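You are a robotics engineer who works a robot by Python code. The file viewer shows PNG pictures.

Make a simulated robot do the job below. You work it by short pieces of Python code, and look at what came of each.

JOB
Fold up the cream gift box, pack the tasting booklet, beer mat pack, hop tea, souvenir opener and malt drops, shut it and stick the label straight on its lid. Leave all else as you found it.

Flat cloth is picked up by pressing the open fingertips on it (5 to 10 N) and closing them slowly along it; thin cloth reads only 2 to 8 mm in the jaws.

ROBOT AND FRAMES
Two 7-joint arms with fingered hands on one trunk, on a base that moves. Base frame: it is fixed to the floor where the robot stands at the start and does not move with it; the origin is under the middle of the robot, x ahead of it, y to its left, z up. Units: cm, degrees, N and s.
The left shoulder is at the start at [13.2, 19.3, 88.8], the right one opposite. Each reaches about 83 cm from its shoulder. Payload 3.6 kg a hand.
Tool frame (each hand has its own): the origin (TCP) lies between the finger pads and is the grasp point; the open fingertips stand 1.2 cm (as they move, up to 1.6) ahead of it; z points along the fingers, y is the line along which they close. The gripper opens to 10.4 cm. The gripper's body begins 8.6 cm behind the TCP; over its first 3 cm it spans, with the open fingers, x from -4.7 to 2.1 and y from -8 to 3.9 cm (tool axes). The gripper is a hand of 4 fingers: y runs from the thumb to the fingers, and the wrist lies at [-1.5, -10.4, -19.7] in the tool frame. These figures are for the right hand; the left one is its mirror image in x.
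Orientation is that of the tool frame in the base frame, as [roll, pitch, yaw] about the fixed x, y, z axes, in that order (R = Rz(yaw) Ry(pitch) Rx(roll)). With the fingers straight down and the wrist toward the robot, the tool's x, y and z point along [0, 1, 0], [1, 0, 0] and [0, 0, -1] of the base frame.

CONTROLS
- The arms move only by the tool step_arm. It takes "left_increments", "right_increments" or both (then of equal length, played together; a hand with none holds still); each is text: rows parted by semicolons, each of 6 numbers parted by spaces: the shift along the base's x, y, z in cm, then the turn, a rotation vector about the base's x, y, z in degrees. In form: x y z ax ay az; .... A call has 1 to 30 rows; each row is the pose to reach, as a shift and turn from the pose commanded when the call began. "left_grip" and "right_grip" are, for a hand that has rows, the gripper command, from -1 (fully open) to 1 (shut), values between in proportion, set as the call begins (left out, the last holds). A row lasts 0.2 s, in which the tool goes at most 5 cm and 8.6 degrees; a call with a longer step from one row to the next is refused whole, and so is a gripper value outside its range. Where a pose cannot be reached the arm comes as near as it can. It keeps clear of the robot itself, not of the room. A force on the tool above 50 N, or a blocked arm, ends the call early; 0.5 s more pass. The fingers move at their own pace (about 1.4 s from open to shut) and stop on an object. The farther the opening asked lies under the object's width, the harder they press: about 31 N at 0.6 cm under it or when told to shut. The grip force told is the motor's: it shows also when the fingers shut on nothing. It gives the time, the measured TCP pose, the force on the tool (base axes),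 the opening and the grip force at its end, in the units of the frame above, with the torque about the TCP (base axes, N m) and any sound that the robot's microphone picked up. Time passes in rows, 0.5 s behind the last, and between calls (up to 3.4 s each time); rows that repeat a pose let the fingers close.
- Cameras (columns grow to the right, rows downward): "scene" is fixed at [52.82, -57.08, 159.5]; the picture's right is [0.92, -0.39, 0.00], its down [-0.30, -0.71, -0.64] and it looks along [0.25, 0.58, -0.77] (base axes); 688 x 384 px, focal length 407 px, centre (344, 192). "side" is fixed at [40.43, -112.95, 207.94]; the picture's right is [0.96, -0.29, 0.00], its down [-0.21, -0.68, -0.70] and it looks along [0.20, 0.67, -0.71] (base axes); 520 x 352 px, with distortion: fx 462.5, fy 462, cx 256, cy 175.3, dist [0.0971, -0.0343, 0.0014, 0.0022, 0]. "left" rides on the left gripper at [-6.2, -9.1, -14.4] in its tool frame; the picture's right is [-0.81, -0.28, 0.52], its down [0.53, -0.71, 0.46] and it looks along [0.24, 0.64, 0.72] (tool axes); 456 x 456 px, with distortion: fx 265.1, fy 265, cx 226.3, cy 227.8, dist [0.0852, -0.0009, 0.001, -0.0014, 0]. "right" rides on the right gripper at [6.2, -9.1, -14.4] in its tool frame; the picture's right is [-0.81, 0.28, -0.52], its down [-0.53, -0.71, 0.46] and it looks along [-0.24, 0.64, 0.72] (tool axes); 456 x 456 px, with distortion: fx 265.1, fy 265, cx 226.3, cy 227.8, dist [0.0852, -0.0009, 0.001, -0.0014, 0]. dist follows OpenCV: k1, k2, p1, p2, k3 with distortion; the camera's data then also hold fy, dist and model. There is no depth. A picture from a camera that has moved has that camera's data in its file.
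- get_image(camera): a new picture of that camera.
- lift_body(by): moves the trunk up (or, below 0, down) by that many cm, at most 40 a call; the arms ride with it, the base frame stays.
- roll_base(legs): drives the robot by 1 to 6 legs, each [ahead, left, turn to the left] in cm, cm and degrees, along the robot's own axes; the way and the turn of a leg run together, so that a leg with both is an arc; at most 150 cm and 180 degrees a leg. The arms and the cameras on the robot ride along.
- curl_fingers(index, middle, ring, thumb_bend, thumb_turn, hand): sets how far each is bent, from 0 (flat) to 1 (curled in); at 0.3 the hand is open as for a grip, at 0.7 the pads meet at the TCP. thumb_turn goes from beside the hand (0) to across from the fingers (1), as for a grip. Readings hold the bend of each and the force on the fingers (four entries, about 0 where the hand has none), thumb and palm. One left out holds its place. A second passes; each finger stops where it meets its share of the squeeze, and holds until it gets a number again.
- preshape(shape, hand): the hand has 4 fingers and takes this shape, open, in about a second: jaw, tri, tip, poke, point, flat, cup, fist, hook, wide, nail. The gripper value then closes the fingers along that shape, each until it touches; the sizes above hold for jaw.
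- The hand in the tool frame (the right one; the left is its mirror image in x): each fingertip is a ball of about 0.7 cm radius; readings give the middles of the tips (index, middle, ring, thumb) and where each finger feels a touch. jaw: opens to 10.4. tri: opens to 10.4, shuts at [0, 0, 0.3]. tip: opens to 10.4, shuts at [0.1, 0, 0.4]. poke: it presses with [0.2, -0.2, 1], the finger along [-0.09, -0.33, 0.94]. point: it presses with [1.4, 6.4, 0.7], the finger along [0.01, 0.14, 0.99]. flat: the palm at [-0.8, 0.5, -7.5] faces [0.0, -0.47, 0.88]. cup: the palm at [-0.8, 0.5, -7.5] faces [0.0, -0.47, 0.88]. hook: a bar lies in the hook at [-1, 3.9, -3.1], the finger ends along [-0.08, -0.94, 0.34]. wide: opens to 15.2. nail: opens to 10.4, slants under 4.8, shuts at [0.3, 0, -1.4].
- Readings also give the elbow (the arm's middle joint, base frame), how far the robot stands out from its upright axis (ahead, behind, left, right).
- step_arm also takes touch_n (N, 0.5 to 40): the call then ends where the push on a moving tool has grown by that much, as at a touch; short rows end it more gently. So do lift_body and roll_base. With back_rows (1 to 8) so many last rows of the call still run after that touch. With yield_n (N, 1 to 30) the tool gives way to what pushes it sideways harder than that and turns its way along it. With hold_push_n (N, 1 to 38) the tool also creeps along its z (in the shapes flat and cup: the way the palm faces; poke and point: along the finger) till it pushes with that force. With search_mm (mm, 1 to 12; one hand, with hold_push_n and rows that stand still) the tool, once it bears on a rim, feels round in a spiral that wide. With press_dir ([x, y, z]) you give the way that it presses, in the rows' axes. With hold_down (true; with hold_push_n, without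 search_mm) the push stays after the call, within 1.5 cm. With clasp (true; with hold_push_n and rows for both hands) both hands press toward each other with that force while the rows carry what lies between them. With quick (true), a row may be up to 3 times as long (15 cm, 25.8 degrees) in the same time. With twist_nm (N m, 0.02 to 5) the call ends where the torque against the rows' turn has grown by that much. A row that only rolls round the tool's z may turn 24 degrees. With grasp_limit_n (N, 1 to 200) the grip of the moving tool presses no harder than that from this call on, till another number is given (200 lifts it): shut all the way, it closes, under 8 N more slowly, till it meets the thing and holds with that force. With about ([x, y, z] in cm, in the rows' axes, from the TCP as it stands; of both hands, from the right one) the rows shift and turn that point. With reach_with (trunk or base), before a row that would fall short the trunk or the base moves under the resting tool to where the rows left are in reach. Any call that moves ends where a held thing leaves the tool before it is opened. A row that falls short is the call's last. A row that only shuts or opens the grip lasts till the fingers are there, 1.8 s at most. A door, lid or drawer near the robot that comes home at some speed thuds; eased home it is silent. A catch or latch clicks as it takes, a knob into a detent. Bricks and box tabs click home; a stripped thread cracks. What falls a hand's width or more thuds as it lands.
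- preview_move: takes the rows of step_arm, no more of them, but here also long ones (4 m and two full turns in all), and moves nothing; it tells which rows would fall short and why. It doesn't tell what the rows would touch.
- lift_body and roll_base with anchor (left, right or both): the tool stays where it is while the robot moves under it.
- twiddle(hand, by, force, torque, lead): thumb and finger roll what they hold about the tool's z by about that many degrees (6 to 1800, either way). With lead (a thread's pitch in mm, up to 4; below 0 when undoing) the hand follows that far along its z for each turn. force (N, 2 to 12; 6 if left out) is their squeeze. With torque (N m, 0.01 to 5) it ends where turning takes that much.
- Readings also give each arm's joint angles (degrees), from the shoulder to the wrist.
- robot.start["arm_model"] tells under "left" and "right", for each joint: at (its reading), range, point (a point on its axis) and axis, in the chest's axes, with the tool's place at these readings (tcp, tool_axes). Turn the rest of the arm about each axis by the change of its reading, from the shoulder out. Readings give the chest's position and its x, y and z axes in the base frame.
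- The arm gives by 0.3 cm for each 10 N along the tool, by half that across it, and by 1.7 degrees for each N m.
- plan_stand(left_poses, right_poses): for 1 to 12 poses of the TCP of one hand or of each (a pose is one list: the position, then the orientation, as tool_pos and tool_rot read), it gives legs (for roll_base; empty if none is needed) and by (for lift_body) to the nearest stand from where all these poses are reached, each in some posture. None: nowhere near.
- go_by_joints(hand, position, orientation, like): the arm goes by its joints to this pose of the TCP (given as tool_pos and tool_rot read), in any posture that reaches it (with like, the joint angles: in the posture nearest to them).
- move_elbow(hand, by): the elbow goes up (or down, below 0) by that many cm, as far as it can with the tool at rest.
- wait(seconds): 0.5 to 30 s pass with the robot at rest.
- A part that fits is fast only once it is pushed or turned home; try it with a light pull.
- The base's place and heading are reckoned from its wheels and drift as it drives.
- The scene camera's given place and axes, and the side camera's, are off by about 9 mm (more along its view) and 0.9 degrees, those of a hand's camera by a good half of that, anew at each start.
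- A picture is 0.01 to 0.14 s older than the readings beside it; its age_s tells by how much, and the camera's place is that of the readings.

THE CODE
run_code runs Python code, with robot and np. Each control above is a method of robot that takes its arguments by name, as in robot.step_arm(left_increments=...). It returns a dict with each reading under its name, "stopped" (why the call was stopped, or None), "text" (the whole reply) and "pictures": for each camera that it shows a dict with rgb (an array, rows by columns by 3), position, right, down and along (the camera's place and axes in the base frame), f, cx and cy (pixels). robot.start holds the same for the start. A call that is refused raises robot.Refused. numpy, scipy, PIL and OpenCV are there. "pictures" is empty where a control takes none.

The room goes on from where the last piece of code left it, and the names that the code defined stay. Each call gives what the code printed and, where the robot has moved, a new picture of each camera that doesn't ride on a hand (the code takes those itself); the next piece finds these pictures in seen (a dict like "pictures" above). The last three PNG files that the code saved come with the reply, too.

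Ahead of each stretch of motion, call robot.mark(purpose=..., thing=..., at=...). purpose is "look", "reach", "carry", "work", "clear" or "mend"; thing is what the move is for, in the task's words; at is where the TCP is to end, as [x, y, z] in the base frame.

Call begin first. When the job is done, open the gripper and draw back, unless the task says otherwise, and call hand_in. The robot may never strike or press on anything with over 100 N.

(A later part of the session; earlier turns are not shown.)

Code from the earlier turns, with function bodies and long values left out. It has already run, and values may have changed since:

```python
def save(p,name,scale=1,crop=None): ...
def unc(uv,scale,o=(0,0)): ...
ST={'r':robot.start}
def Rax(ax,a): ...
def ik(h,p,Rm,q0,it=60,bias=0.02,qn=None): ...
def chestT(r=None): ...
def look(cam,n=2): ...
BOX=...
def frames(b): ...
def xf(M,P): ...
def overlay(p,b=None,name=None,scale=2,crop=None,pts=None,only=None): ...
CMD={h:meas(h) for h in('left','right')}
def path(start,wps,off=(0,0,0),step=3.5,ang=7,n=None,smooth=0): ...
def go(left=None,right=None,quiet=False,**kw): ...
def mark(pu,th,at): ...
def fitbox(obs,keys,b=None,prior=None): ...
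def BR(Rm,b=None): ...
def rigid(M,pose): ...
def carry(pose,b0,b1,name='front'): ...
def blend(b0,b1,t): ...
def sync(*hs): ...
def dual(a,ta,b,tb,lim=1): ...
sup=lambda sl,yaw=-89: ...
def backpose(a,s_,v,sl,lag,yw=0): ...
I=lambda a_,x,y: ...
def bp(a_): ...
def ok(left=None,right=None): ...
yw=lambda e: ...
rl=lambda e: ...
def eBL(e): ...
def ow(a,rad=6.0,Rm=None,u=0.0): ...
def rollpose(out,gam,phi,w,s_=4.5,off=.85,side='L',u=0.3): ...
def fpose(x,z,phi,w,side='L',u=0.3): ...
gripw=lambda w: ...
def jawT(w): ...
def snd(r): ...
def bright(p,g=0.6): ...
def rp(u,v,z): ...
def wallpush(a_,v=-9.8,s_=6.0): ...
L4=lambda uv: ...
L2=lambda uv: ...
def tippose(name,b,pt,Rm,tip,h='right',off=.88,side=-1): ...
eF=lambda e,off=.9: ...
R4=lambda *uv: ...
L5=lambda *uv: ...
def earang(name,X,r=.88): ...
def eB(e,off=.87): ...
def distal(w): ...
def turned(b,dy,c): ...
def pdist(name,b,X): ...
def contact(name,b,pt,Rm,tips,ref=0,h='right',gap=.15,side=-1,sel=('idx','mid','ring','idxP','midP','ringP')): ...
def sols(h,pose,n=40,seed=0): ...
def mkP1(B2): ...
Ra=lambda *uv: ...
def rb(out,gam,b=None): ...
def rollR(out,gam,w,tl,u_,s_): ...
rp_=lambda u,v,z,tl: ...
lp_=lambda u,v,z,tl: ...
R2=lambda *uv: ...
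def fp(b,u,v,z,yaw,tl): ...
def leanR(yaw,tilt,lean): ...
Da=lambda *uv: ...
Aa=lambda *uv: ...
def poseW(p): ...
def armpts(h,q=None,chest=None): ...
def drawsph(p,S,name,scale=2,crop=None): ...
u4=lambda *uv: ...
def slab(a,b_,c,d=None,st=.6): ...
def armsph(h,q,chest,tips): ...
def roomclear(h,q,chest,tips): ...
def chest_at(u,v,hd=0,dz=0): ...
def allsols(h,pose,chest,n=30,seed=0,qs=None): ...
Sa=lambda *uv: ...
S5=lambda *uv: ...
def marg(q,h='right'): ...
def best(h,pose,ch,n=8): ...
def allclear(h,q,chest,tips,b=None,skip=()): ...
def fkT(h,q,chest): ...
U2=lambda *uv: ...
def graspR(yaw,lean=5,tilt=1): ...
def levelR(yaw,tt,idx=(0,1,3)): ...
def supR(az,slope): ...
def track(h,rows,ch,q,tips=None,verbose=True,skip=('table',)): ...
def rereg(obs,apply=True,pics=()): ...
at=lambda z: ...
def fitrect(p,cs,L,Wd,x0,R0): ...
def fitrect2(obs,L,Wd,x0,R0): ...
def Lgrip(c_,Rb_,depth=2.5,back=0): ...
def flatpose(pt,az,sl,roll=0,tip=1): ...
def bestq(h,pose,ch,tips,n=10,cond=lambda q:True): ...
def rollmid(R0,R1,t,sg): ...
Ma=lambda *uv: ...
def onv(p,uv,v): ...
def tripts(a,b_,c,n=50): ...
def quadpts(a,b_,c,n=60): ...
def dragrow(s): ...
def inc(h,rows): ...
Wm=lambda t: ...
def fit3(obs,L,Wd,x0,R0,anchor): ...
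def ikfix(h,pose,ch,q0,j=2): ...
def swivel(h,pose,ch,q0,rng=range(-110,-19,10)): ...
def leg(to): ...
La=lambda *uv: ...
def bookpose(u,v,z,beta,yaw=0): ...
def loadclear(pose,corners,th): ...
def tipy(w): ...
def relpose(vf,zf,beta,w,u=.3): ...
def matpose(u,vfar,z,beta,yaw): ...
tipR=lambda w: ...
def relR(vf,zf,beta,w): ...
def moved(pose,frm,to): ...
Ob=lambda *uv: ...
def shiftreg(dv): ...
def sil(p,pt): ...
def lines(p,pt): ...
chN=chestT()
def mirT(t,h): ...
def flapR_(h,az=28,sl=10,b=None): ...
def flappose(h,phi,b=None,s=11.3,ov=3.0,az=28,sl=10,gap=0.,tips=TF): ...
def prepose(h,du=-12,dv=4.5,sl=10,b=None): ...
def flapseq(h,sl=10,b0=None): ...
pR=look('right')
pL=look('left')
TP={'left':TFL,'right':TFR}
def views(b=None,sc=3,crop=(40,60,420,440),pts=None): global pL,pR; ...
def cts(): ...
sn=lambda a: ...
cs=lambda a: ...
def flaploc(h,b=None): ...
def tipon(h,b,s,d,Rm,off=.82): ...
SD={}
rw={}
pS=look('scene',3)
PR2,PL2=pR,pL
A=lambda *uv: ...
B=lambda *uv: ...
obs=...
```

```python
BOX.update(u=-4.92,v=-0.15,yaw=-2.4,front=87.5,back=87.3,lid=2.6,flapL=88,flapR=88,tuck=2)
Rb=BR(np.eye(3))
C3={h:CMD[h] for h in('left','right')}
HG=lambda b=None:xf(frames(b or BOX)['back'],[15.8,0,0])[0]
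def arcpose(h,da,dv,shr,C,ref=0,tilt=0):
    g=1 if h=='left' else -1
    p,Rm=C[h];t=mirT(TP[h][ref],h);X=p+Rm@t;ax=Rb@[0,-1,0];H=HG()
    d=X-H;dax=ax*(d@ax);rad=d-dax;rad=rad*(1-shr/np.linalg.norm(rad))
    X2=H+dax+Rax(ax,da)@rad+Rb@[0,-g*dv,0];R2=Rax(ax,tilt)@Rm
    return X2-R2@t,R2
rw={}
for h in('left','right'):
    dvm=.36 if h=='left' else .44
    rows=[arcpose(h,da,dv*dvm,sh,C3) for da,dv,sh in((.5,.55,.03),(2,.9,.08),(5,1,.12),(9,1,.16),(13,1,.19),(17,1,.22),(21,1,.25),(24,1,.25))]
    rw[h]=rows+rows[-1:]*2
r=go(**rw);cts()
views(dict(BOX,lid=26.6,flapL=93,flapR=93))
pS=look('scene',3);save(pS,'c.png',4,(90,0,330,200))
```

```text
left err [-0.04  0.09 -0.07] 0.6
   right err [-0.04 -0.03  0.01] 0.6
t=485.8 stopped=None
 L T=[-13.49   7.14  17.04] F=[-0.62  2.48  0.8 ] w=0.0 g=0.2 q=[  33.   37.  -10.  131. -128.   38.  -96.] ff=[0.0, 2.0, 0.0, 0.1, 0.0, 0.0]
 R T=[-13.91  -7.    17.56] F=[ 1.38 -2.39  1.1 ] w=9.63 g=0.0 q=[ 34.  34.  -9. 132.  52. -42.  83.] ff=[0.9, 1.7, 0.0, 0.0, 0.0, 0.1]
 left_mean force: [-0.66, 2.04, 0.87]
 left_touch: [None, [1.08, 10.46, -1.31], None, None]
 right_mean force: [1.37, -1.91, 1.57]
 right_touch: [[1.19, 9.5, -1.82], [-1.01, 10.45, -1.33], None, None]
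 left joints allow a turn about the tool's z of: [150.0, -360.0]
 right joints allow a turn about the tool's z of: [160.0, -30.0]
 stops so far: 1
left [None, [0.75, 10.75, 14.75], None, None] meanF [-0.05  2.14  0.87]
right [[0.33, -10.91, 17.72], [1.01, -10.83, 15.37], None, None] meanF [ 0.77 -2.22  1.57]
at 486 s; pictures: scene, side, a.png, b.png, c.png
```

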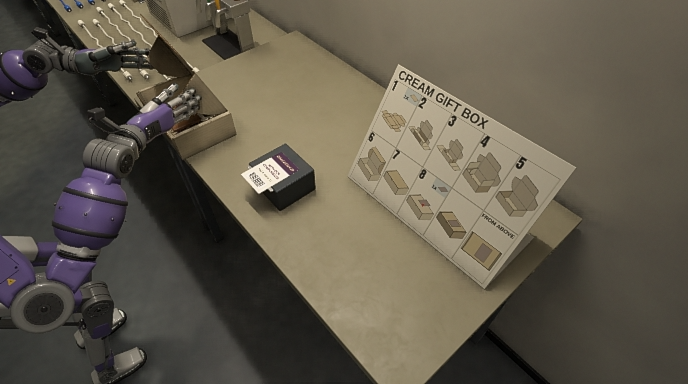

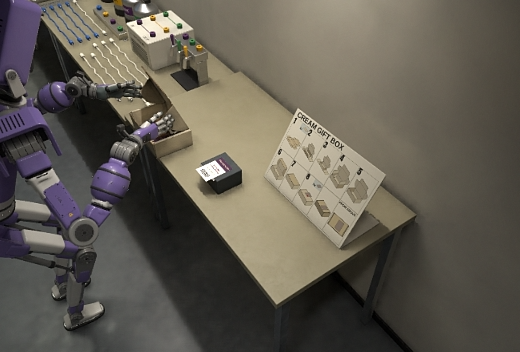

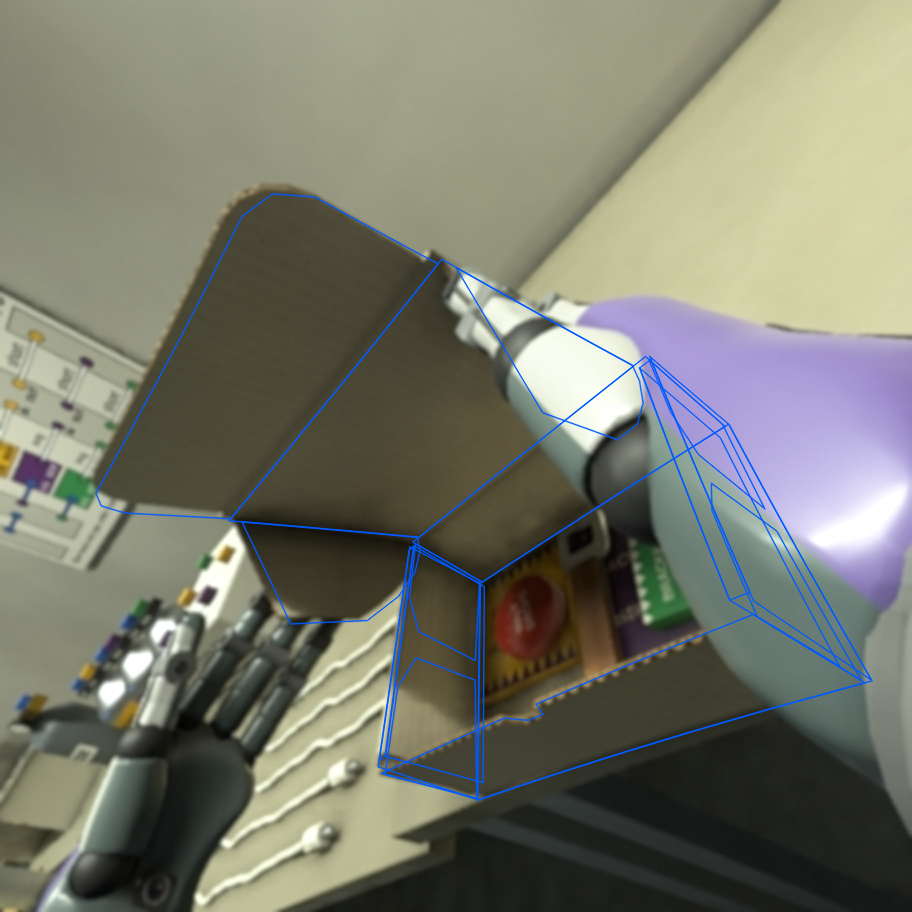

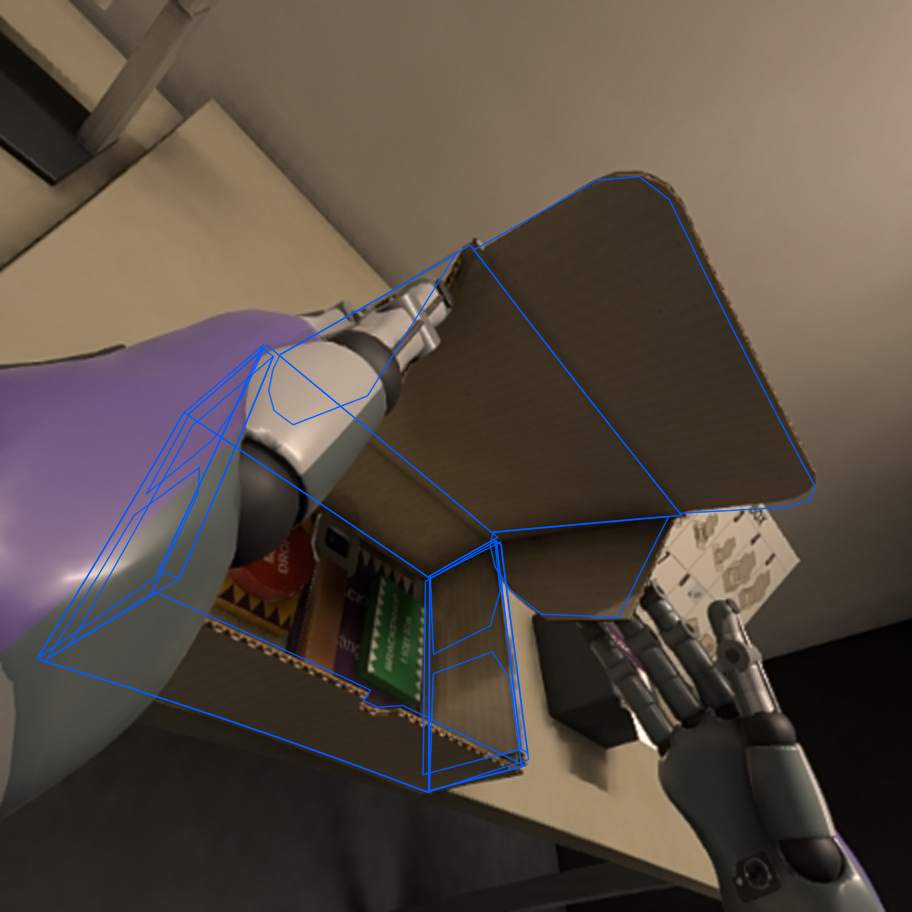

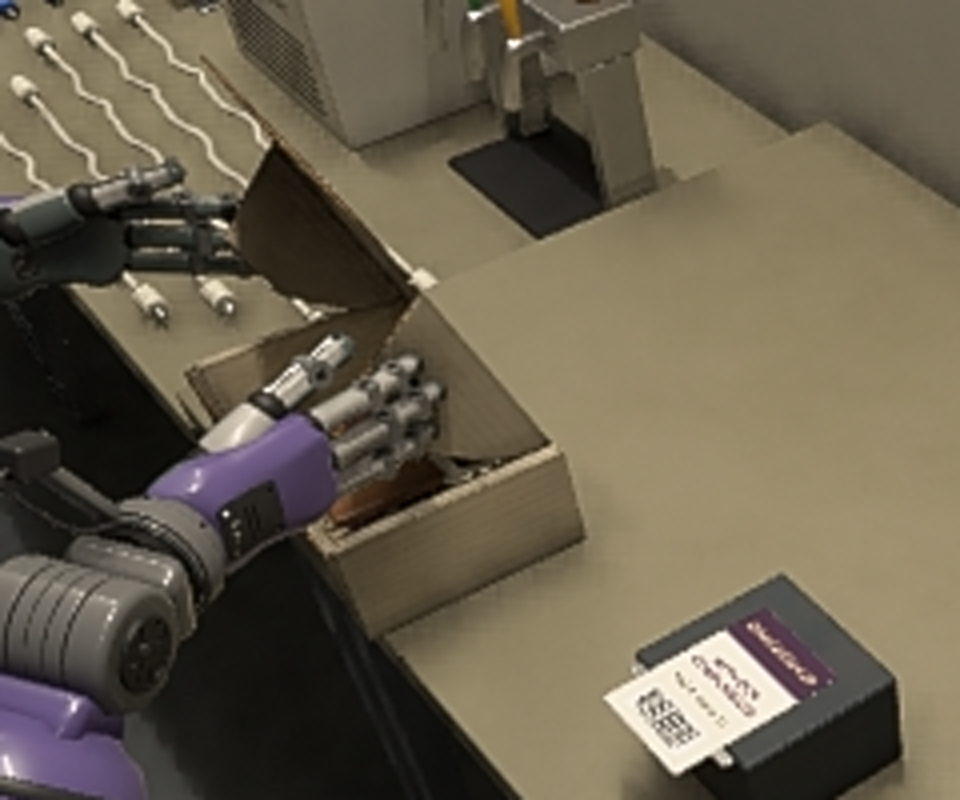

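```python
C4={h:CMD[h] for h in('left','right')}
rw={}
for h in('left','right'):
    rows=[arcpose(h,da,dv*.2,sh,C4,ref=1) for da,dv,sh in((2,.4,0),(5.5,.7,0),(9.5,.9,0),(13.5,1,0),(17.5,1,0),(21,1,0),(23,1,0))]
    rw[h]=rows+rows[-1:]*2
    track(h,rows[-1:],chestT(),np.array(r[h+'_joint angles']),TP[h])
r=go(**rw);cts()
views(dict(BOX,lid=49,flapL=95,flapR=95))
pS=look('scene',3);save(pS,'c.png',4,(90,0,330,200))
```

```text
0 [-15.7   6.9  13.5] [  26.   38.  -11.  131. -127.   32. -101.]  [(0.7, 's1L', 'ring'), (0.7, 's2L', 'ring')]
   0 [-16.2  -6.7  14.1] [ 25.  34.  -9. 133.  52. -36.  78.]  [(1.5, 's1R', 'ring'), (1.5, 's2R', 'ring')]
   left err [-0.05  0.07 -0.16] 0.1
   right err [0.09 0.   0.08] 0.4
t=488.0 stopped=None
 L T=[-15.72   7.01  13.36] F=[-0.43 -0.39  0.1 ] w=9.6 g=0.1 q=[  26.   38.  -11.  131. -127.   32. -101.] ff=[0.0, 0.1, 0.0, 0.0, 0.0, 0.1]
 R T=[-16.14  -6.68  14.14] F=[ 0.24  0.45 -0.3 ] w=0.0 g=0.1 q=[ 26.  34.  -9. 133.  51. -36.  78.] ff=[0.1, 0.0, 0.0, 0.0, 0.0, 0.0]
 left_mean force: [0.05, 0.33, -0.02]
 right_mean force: [-0.35, 0.04, -0.21]
 left joints allow a turn about the tool's z of: [140.0, -360.0]
 right joints allow a turn about the tool's z of: [120.0, -360.0]
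 stops so far: 1
left [] meanF [ 0.14  0.3  -0.02]
right [] meanF [-0.32  0.14 -0.21]
at 488 s; pictures: scene, side, a.png, b.png, c.png
```

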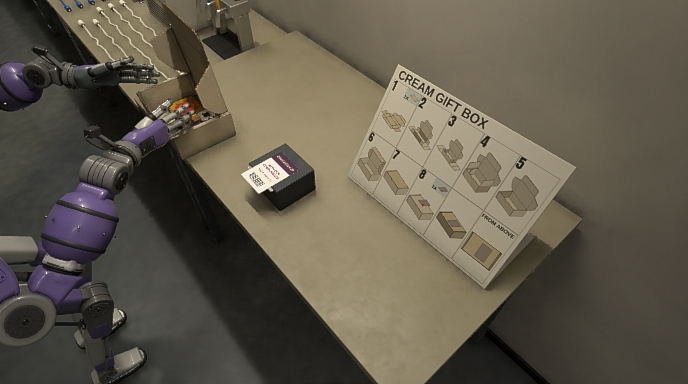

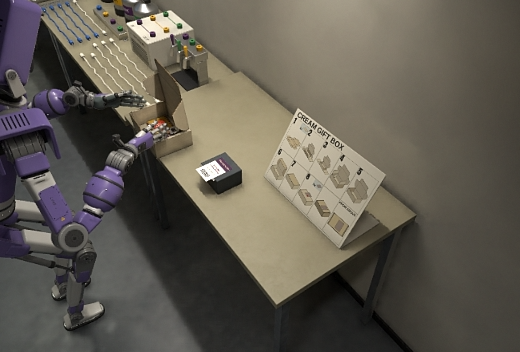

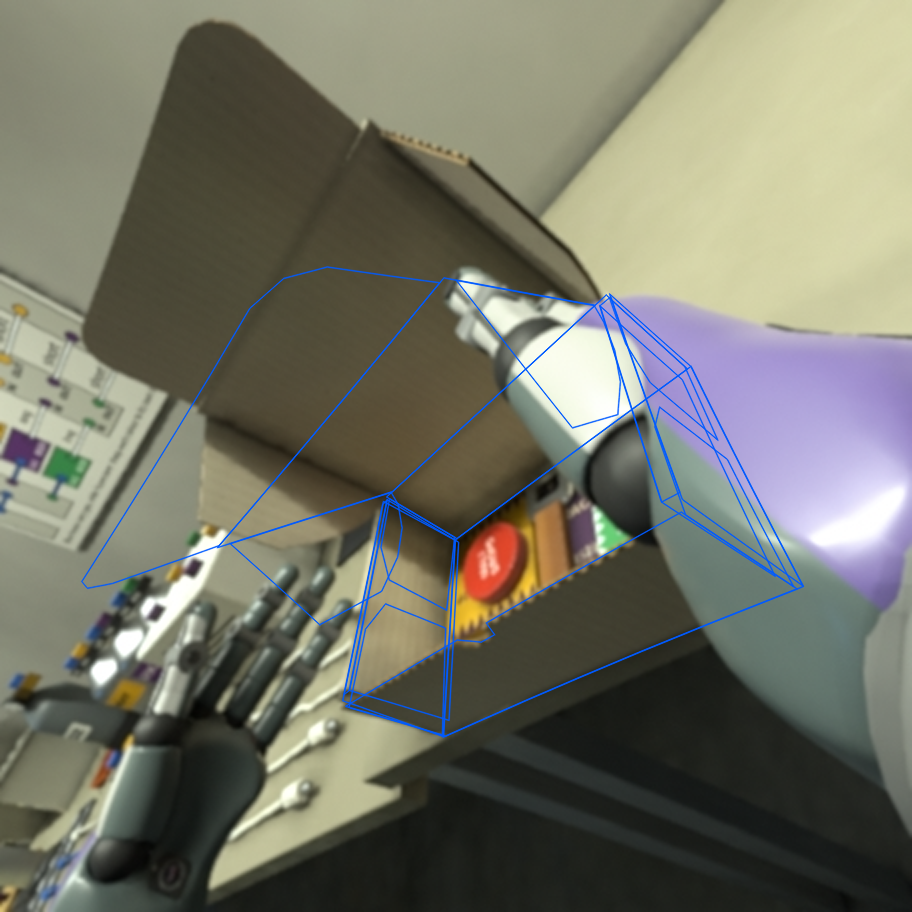

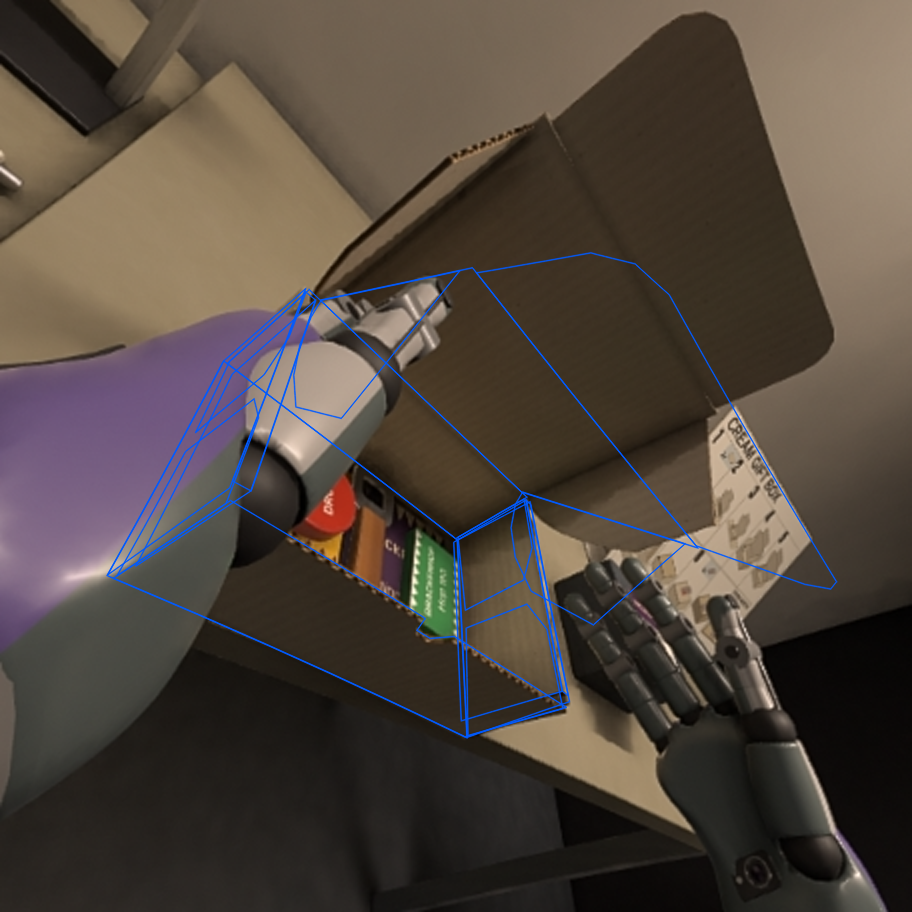

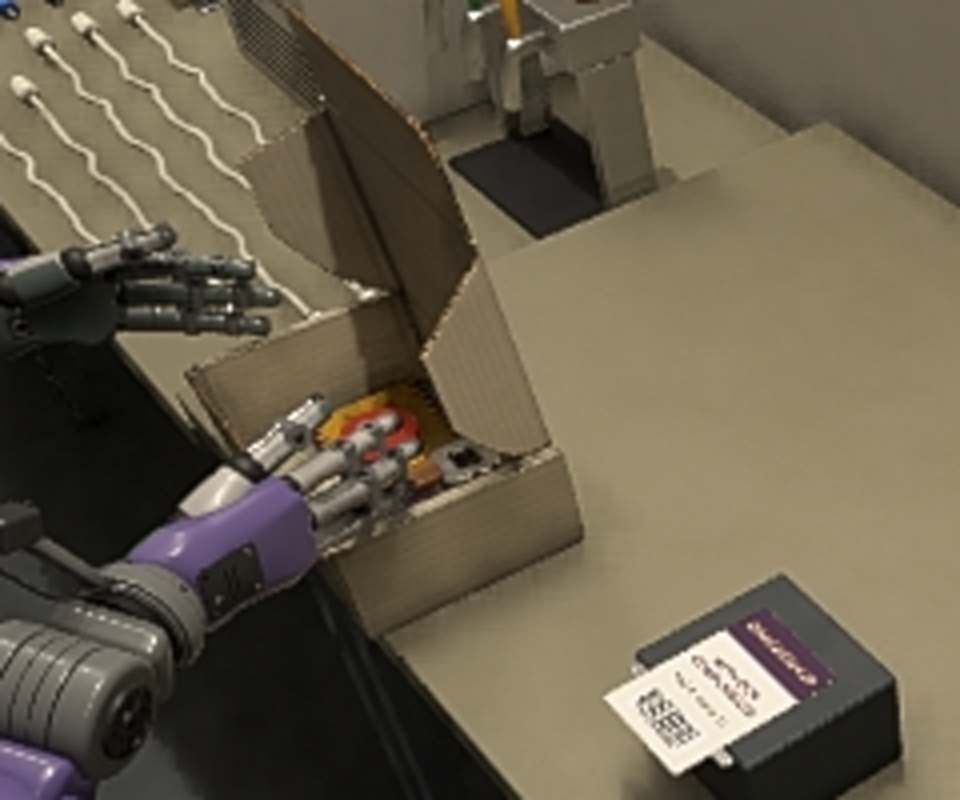

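```python
PR3b,PL3b=pR,pL
obs=[(pR,'lid',(31.2,10.95),U2(203,410)),(pR,'lid',(31.2,-10.95),U2(368,122)),(pR,'lid',(15.8,10.95),U2(388,495)),(pR,'flapL',(28.05,17.9),U2(203,521)),(pR,'flapL',(22.6,17.9),U2(279,547)),(pR,'flapR',(28.05,-17.9),U2(468,160)),(pR,'flapR',(22.6,-17.9),U2(570,248)),(pR,'tuck',((38.5,-8.9),(38.5,8.9)),U2(132,190)),(pR,'tuck',((31.2,-10.7),(36.8,-10.7)),U2(260,43)),(pR,'front',(-15.75,11.8),U2(346,706)),
(pL,'lid',(31.2,-10.95),U2(716,412)),(pL,'lid',(31.2,10.95),U2(547,115)),(pL,'lid',(15.8,-10.95),U2(520,495)),(pL,'flapR',(28.05,-17.9),U2(714,524)),(pL,'flapR',(22.6,-17.9),U2(634,550)),(pL,'flapL',(28.05,17.9),U2(451,159)),(pL,'flapL',(22.6,17.9),U2(346,246)),(pL,'tuck',((38.5,-8.9),(38.5,8.9)),U2(785,180)),(pL,'tuck',((31.2,10.7),(36.8,10.7)),U2(660,30)),(pL,'front',(-15.75,-11.8),U2(563,711))]
b3=fitbox(obs,['u','v','yaw','z','back','lid','tuck','flapL','flapR'],dict(BOX,lid=12,flapL=70,flapR=70),prior={'back':(87.5,1)})
overlay(pR,b3,'a.png',2);overlay(pL,b3,'b.png',2)
snd(r)
save(pR,'c.png',8,(130,220,240,330))
```

```text
{'u': -5.1, 'v': -0.1, 'yaw': -2.8, 'z': 0.1, 'back': 90.4, 'lid': 4.3, 'tuck': 17.6, 'flapL': 68.4, 'flapR': 64.5} res [-1.2 -0.8  2.  -1.3  1.   0.4  0.1 -0.8  1.5  0.2  2.3  0.2  0.9  1.1  0.6 -0.4 -1.7  1.  -0.3 -1.2 -1.6 -2.   1.3  0.9 -0.3 -0.8 -0.3  0.1 -1.3 -0.7  1.1
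  0.5  0.5  0.2  2.  -0.3  2.9]
[]
at 488 s; pictures: a.png, b.png, c.png
```

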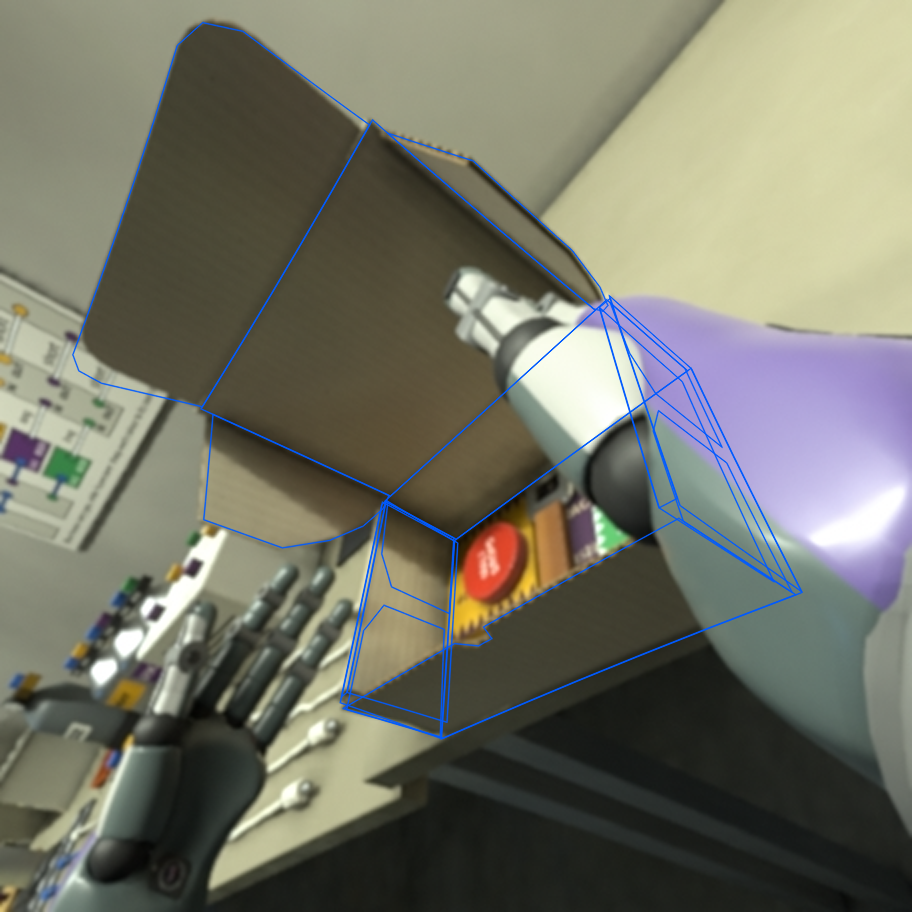

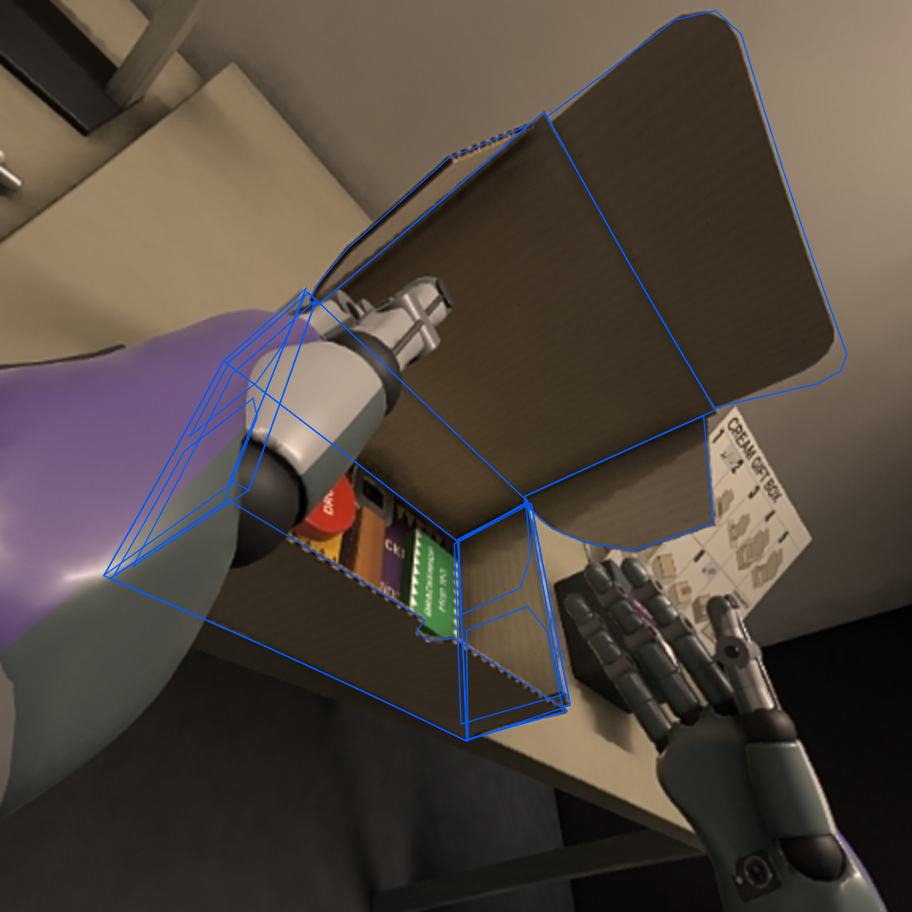

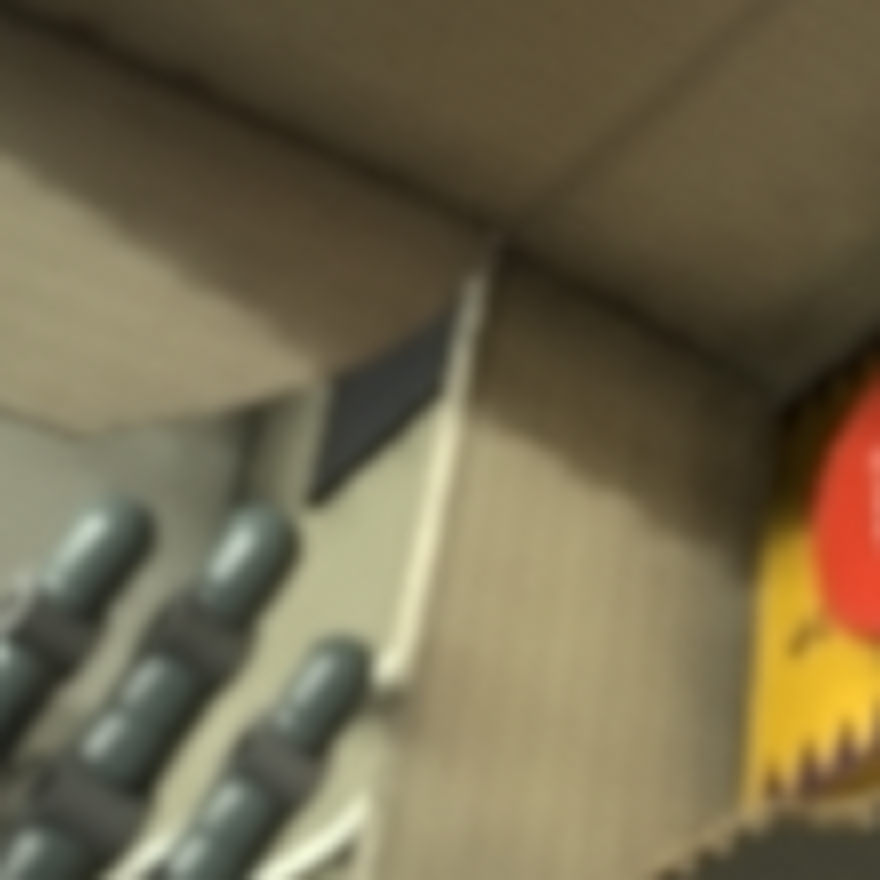

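```python
BOX.update(u=-5.03,v=-0.12,yaw=-2.6,back=88.5,lid=7,tuck=3,flapL=68,flapR=65)
Rb=BR(np.eye(3))
def hold(h,al,phi,s,d,az,sl,off=.8,ref=0):
    g=1 if h=='left' else -1;b=dict(BOX,lid=180-BOX['back']-al,flapL=phi,flapR=phi)
    Rm=flapR_(h,az,sl);F=frames(b)['flapL' if g>0 else 'flapR']
    X=xf(F,[15.8+s,g*(10.95+d),-off])[0];p=X-Rm@mirT(TP[h][ref],h)
    return (p,Rm),b
def show(h,pose,b):
    g=1 if h=='left' else -1
    L=xf(np.linalg.inv(frames(b)['flapL' if g>0 else 'flapR']),pose[0]+mirT(TP[h],h)@pose[1].T)
    q,e=ik(h,chN[1].T@(pose[0]-chN[0]),chN[1].T@pose[1],np.array(ST['r'][h+'_joint angles']))
    print(h,pose[0].round(1),np.c_[L[:,0]-15.8,g*L[:,1]-10.95,L[:,2]].round(1).tolist(),q.round(0),allclear(h,q,chN,TP[h],b,skip=('flapL','flapR')))
chN=chestT()
for h in('left','right'):
    for al,phi,s,d,az,sl in((84.5,66,12.8,2.6,26,20),(84.5,96,12.8,2.5,21,20),(70,96,12.8,2.3,21,14),(55,96,12.8,2.2,21,7),(42,96,12.8,2.2,21,2),(33,96,12.8,2.2,21,0)):
        show(h,*hold(h,al,phi,s,d,az,sl))
```

```text
left [-8.4  8.1 21.1] [[12.8, 2.6, -0.8], [10.4, 2.7, -1.0], [8.6, 4.4, -0.7], [17.3, 5.5, -0.3]] [  53.   37.  -12.  125. -124.   58.  -87.] [(2.0, 'lid', 'idx'), (3.2, 'tuck', 'idx'), (7.6, 'outL', 'ring')]
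left [-8.6  6.1 21. ] [[12.8, 2.5, -0.8], [10.4, 2.5, -1.0], [8.6, 4.2, -1.5], [17.3, 5.3, -1.6]] [  52.   29.  -13.  129. -137.   65.  -82.] [(1.9, 'lid', 'idx'), (3.0, 'tuck', 'idx'), (7.4, 'outL', 'ring')]
left [-11.5   6.3  19.1] [[12.8, 2.3, -0.8], [10.4, 2.7, -1.0], [8.9, 4.6, -1.5], [17.7, 4.4, -1.6]] [  40.   29.  -10.  134. -140.   54.  -86.] [(1.7, 'lid', 'idx'), (2.9, 'tuck', 'idx'), (6.0, 'outL', 'ring')]
left [-14.1   6.4  16.4] [[12.8, 2.2, -0.8], [10.5, 3.0, -0.9], [9.3, 5.1, -1.3], [17.9, 3.6, -1.7]] [  28.   28.   -9.  134. -140.   38.  -95.] [(1.7, 'lid', 'idx'), (2.9, 'tuck', 'idx'), (3.8, 's1L', 'ring')]
left [-15.8   6.4  13.5] [[12.8, 2.2, -0.8], [10.6, 3.3, -0.9], [9.8, 5.6, -1.2], [18.0, 2.8, -1.7]] [  20.   30.  -11.  131. -137.   23. -104.] [(1.5, 'outL', 'ring'), (1.5, 's1L', 'ring'), (1.5, 's2L', 'ring')]
left [-16.7   6.5  11.5] [[12.8, 2.2, -0.8], [10.8, 3.6, -0.9], [10.2, 5.9, -1.2], [18.1, 2.2, -1.7]] [  17.   32.  -14.  129. -134.   15. -108.] [(-0.3, 'outL', 'ring'), (-0.3, 's1L', 'ring'), (-0.2, 's2L', 'ring')]
right [-9.1 -7.9 21.1] [[12.8, 2.6, -0.8], [10.3, 2.5, -0.9], [8.9, 4.3, -0.7], [17.3, 5.4, -0.3]] [ 52.  32. -10. 127.  51. -62.  94.] [(2.0, 'lid', 'mid'), (3.2, 'tuck', 'idx'), (7.8, 'outR', 'ring')]
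right [-9.  -5.9 21.1] [[12.8, 2.5, -0.8], [10.3, 2.4, -0.9], [8.9, 4.0, -1.4], [17.3, 5.3, -1.5]] [ 51.  25. -12. 131.  38. -68.  99.] [(1.9, 'lid', 'mid'), (3.0, 'tuck', 'idx'), (7.6, 's1R', 'ring')]
right [-11.9  -5.8  19.2] [[12.8, 2.3, -0.8], [10.3, 2.6, -0.9], [9.2, 4.5, -1.3], [17.6, 4.3, -1.6]] [ 39.  24. -10. 135.  35. -58.  93.] [(1.7, 'lid', 'idx'), (2.9, 'tuck', 'idx'), (6.2, 's1R', 'ring')]
right [-14.5  -5.7  16.4] [[12.8, 2.2, -0.8], [10.4, 2.8, -0.8], [9.5, 4.9, -1.2], [17.9, 3.5, -1.7]] [ 27.  23.  -9. 136.  35. -42.  85.] [(1.6, 'lid', 'idx'), (2.8, 'tuck', 'idx'), (4.1, 's1R', 'ring')]
right [-16.3  -5.6  13.6] [[12.8, 2.2, -0.8], [10.5, 3.2, -0.8], [10.0, 5.3, -1.1], [18.0, 2.7, -1.7]] [ 19.  24. -10. 133.  38. -27.  76.] [(1.6, 'lid', 'idx'), (1.8, 'outR', 'ring'), (1.8, 's1R', 'ring')]
right [-17.2  -5.6  11.6] [[12.8, 2.2, -0.8], [10.6, 3.5, -0.8], [10.4, 5.7, -1.1], [18.0, 2.1, -1.6]] [ 16.  26. -13. 130.  41. -18.  71.] [(-0.1, 'outR', 'ring'), (-0.1, 's1R', 'ring'), (0.0, 's2R', 'ring')]
at 488 s; pictures: none, as the robot has not moved
```

```python
mark('mend','side flaps of the cream gift box lid',hold('right',84.5,96,13,2.4,21,18)[0][0])
rw={}
for h,g in(('left',1),('right',-1)):
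    p=CMD[h];ph=BOX['flapL' if g>0 else 'flapR']
    wp=[(p[0]+Rb@[0.3,g*2.8,2.6],p[1]),hold(h,84.5,ph,12.6,7.5,27,15,off=2.3)[0],hold(h,84.5,ph,13,2.7,26,18,off=1.9)[0],hold(h,84.5,ph,13,2.5,26,18,off=1.15)[0]]
    rw[h]=path(p,wp,step=1.7,smooth=1,n=11)
    track(h,rw[h],chN,np.array(r[h+'_joint angles']),TP[h])
```

```text
0 [-15.5   7.9  14.4] [  26.   40.   -9.  132. -125.   32. -100.]  [(1.7, 'outL', 'ring'), (1.7, 's1L', 'ring')]
   1 [-15.3   8.9  15.3] [  26.   42.   -8.  132. -123.   32. -100.]  [(1.9, 'flapL', 'mid'), (2.8, 'outL', 'ring')]
   2 [-15.    9.7  16.3] [  27.   44.   -6.  132. -121.   33.  -99.]  [(1.4, 'flapL', 'mid'), (4.0, 'outL', 'ring')]
   3 [-14.4  10.3  17.3] [  29.   45.   -6.  132. -119.   36.  -97.]  [(1.1, 'flapL', 'mid'), (5.1, 'outL', 'ring')]
   4 [-13.6  10.8  18.3] [  32.   46.   -5.  132. -118.   38.  -95.]  [(1.0, 'flapL', 'mid'), (6.2, 'outL', 'ring')]
   5 [-12.9  11.2  19.2] [  36.   47.   -5.  131. -117.   41.  -94.]  [(1.2, 'flapL', 'idx'), (7.1, 'outL', 'ring')]
   6 [-12.   11.2  20. ] [  39.   47.   -6.  130. -117.   44.  -92.]  [(1.4, 'flapL', 'idx'), (6.5, 'lid', 'mid')]
   7 [-10.9  10.7  20.4] [  43.   46.   -9.  128. -118.   46.  -91.]  [(1.5, 'flapL', 'idx'), (5.5, 'lid', 'idx')]
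   8 [-9.8 10.  20.7] [  47.   44.  -11.  127. -120.   48.  -89.]  [(1.3, 'flapL', 'ring'), (4.3, 'lid', 'idx')]
   9 [-8.8  9.3 20.9] [  51.   43.  -13.  125. -121.   50.  -88.]  [(1.1, 'flapL', 'ring'), (3.1, 'lid', 'idx')]
   10 [-8.3  8.3 21.1] [  53.   41.  -15.  125. -123.   52.  -86.]  [(0.4, 'flapL', 'ring'), (2.1, 'lid', 'idx')]
   0 [-16.2  -7.6  15. ] [ 26.  36.  -7. 133.  54. -36.  79.]  [(2.4, 'outR', 'ring'), (2.4, 's1R', 'ring')]
   1 [-16.1  -8.6  15.9] [ 26.  38.  -6. 134.  56. -36.  79.]  [(1.7, 'flapR', 'mid'), (3.6, 'outR', 'ring')]
   2 [-15.8  -9.4  16.8] [ 27.  40.  -4. 134.  58. -37.  80.]  [(1.2, 'flapR', 'mid'), (4.7, 'outR', 'ring')]
   3 [-15.2 -10.1  17.7] [ 29.  41.  -3. 134.  58. -40.  82.]  [(0.8, 'flapR', 'mid'), (5.7, 'outR', 'ring')]
   4 [-14.4 -10.6  18.6] [ 32.  41.  -3. 133.  59. -43.  85.]  [(0.7, 'flapR', 'mid'), (6.7, 'outR', 'ring')]
   5 [-13.5 -11.   19.5] [ 35.  42.  -3. 133.  59. -46.  87.]  [(1.2, 'flapR', 'idx'), (6.9, 'lid', 'mid')]
   6 [-12.6 -11.   20.1] [ 39.  42.  -4. 132.  58. -49.  89.]  [(1.4, 'flapR', 'idx'), (6.3, 'lid', 'mid')]
   7 [-11.5 -10.5  20.5] [ 43.  41.  -6. 130.  57. -51.  91.]  [(1.3, 'flapR', 'ring'), (5.2, 'lid', 'mid')]
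   8 [-10.4  -9.9  20.8] [ 46.  39.  -9. 129.  55. -53.  92.]  [(1.1, 'flapR', 'ring'), (4.1, 'lid', 'mid')]
   9 [-9.4 -9.2 21. ] [ 49.  38. -11. 127.  53. -55.  94.]  [(0.8, 'flapR', 'ring'), (3.0, 'lid', 'mid')]
   10 [-8.9 -8.3 21.2] [ 51.  36. -12. 127.  51. -56.  95.]  [(0.1, 'flapR', 'ring'), (2.0, 'lid', 'mid')]
at 488 s; pictures: none, as the robot has not moved
```

```python
rw={}
for h,g in(('left',1),('right',-1)):
    p=CMD[h];ph=BOX['flapL' if g>0 else 'flapR']
    wp=[(p[0]+Rb@[-0.1,g*3.5,2.6],p[1]),hold(h,84.5,ph,12.6,7.5,27,15,off=2.7)[0],hold(h,84.5,ph,13,2.7,26,18,off=2.0)[0],hold(h,84.5,ph,13,2.45,26,18,off=1.2)[0]]
    rows=path(p,wp,step=1.7,smooth=1,n=11)
    rows+=[hold(h,84.5,f,13,2.4,az,18,off=o)[0] for f,az,o in((ph+2,25.5,.85),(75,24.5,.75),(82,23.3,.7),(89,22,.68),(95,21,.68))]
    rw[h]=rows+rows[-1:]*2
r=go(**rw);cts()
BOX.update(flapL=95,flapR=95)
views()
pS=look('scene',3);save(pS,'c.png',4,(90,0,330,200))
for h in('left','right'):print(h,flaploc(h).round(2))
```

```text
left err [ 0.02  0.18 -0.09] 0.6
   right err [ 0.2  -0.03 -0.04] 0.9
t=492.1 stopped=None
 L T=[-8.51  6.22 20.94] F=[-0.59  4.35  0.3 ] w=0.0 g=0.1 q=[  52.   35.  -17.  129. -138.   57.  -77.] ff=[2.2, 0.3, 0.1, 0.1, 0.1, 0.0]
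 R T=[-8.76 -5.91 21.05] F=[ 0.34 -2.71  0.6 ] w=0.0 g=0.0 q=[ 52.  30. -16. 130.  36. -62. 103.] ff=[1.6, 1.0, 0.1, 0.0, 0.1, 0.1]
 left_mean force: [-1.11, 2.13, 0.13]
 left_touch: [[-1.15, 9.48, -1.99], None, None, None]
 right_mean force: [0.68, -2.48, 0.0]
 right_touch: [[1.24, 9.58, -2.24], [-1.01, 10.52, -1.51], None, None]
 left joints allow a turn about the tool's z of: [160.0, -300.0]
 right joints allow a turn about the tool's z of: [100.0, -360.0]
 stops so far: 1
left [[4.57, 11.2, 20.26], None, None, None] meanF [-0.46  2.36  0.13]
right [[4.86, -11.3, 20.42], [5.28, -11.21, 17.91], None, None] meanF [-0.05 -2.57  0.  ]
left [[12.94  2.39 -1.05]
 [10.47  2.27 -1.13]
 [ 8.84  3.99 -1.62]
 [17.36  5.42 -1.64]]
right [[12.98  2.13 -1.03]
 [10.48  1.98 -1.05]
 [ 8.9   3.76 -1.3 ]
 [17.36  5.17 -1.45]]
at 493 s; pictures: scene, side, a.png, b.png, c.png
```

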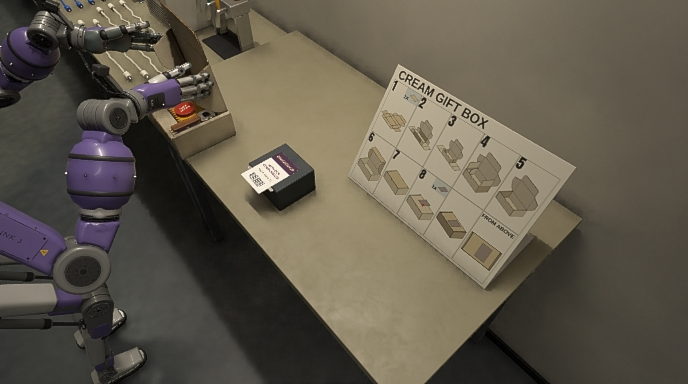

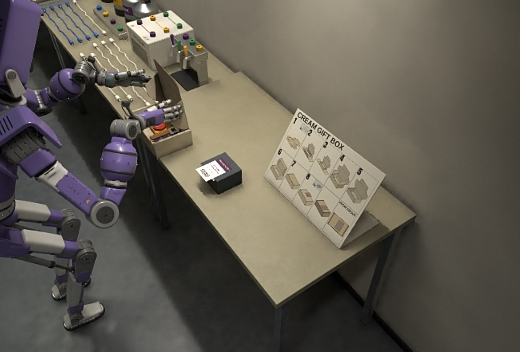

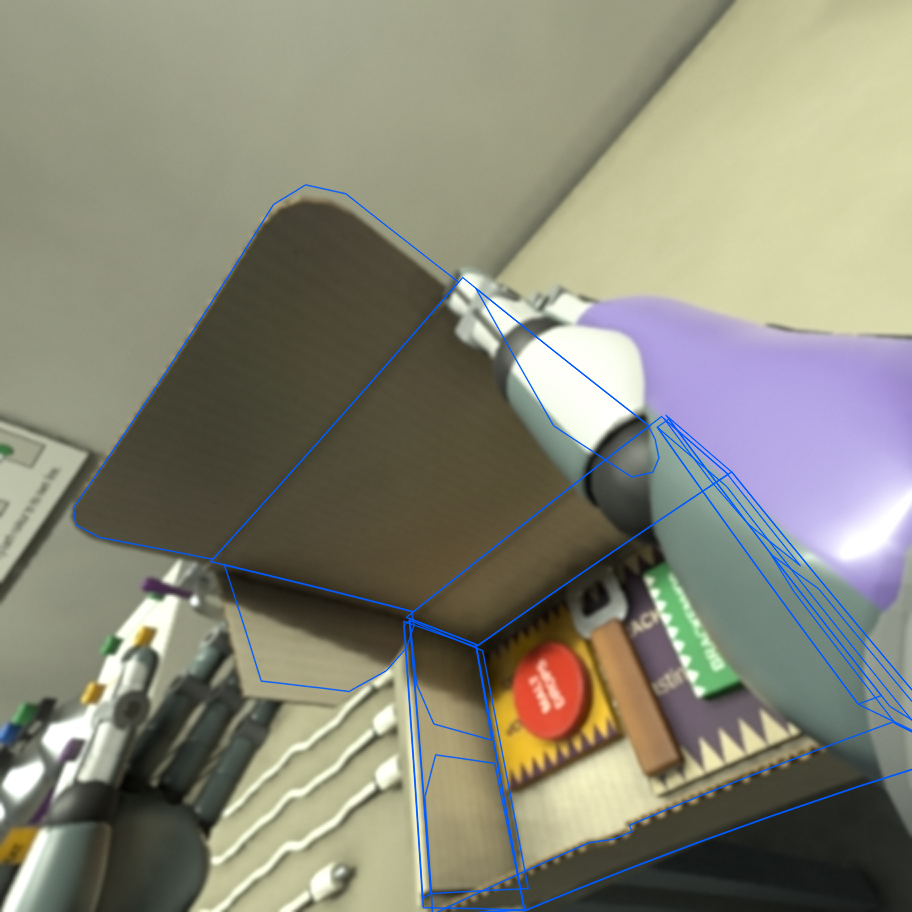

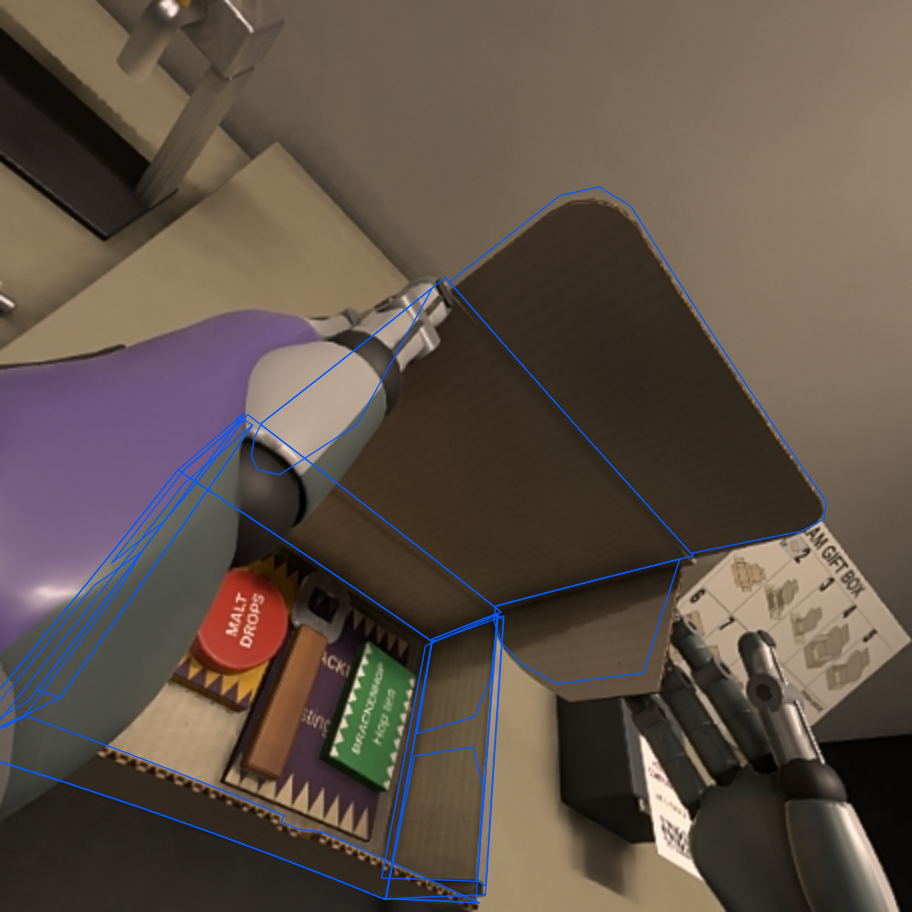

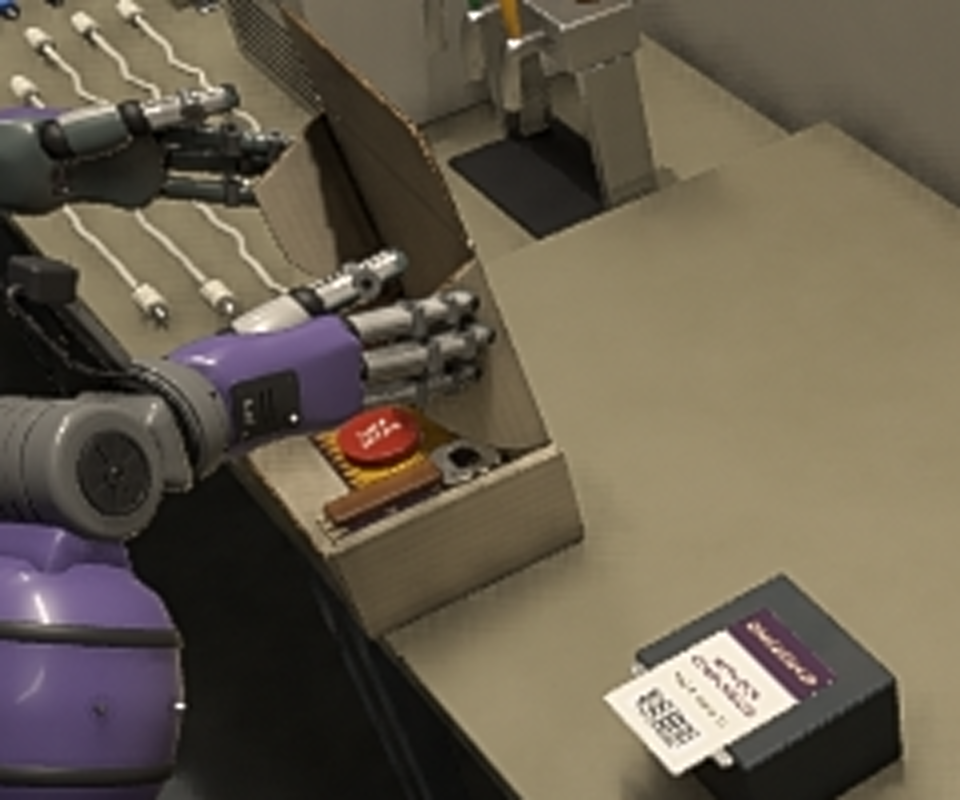

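```python
rw={}
for h,g in(('left',1),('right',-1)):
    p=CMD[h];rows=[(p[0]+Rb@[-.05*k/3,-g*.65*k/3,0],p[1]) for k in(1,2,3)]
    rw[h]=rows+rows[-1:]*2
r=go(**rw);cts()
views()
for h in('left','right'):print(h,flaploc(h).round(2))
```

```text
left err [ 0.02  0.27 -0.08] 1.0
   right err [ 0.23 -0.04  0.07] 1.0
t=494.2 stopped=None
 L T=[-8.59  5.66 20.95] F=[ 0.48  3.72 -0.4 ] w=9.6 g=0.0 q=[  53.   34.  -18.  129. -140.   58.  -76.] ff=[2.1, 1.7, 0.0, 0.1, 0.0, 0.1]
 R T=[-8.76 -5.27 21.16] F=[ 0.03 -3.76 -0.1 ] w=0.0 g=0.1 q=[ 52.  29. -17. 131.  35. -63. 104.] ff=[1.2, 1.7, 0.0, 0.0, 0.0, 0.1]
 left_mean force: [-1.23, 3.59, 0.12]
 left_touch: [[-1.34, 9.6, -2.02], [0.99, 10.55, -1.5], None, None]
 right_mean force: [1.64, -4.01, -0.07]
 right_touch: [[1.28, 9.63, -2.1], [-0.98, 10.46, -1.5], None, None]
 left joints allow a turn about the tool's z of: [160.0, -300.0]
 right joints allow a turn about the tool's z of: [90.0, -360.0]
 stops so far: 1
left [[4.63, 10.75, 20.42], [4.98, 10.88, 17.88], None, None] meanF [-0.16  3.79  0.12]
right [[4.93, -10.56, 20.53], [5.2, -10.55, 18.06], None, None] meanF [ 0.43 -4.31 -0.07]
left [[12.98  2.57 -0.65]
 [10.49  2.4  -0.74]
 [ 8.85  4.13 -1.13]
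 [17.38  5.56 -1.12]]
right [[13.1   2.27 -0.29]
 [10.59  2.07 -0.36]
 [ 9.01  3.84 -0.67]
 [17.47  5.26 -0.82]]
at 495 s; pictures: scene, side, a.png, b.png
```

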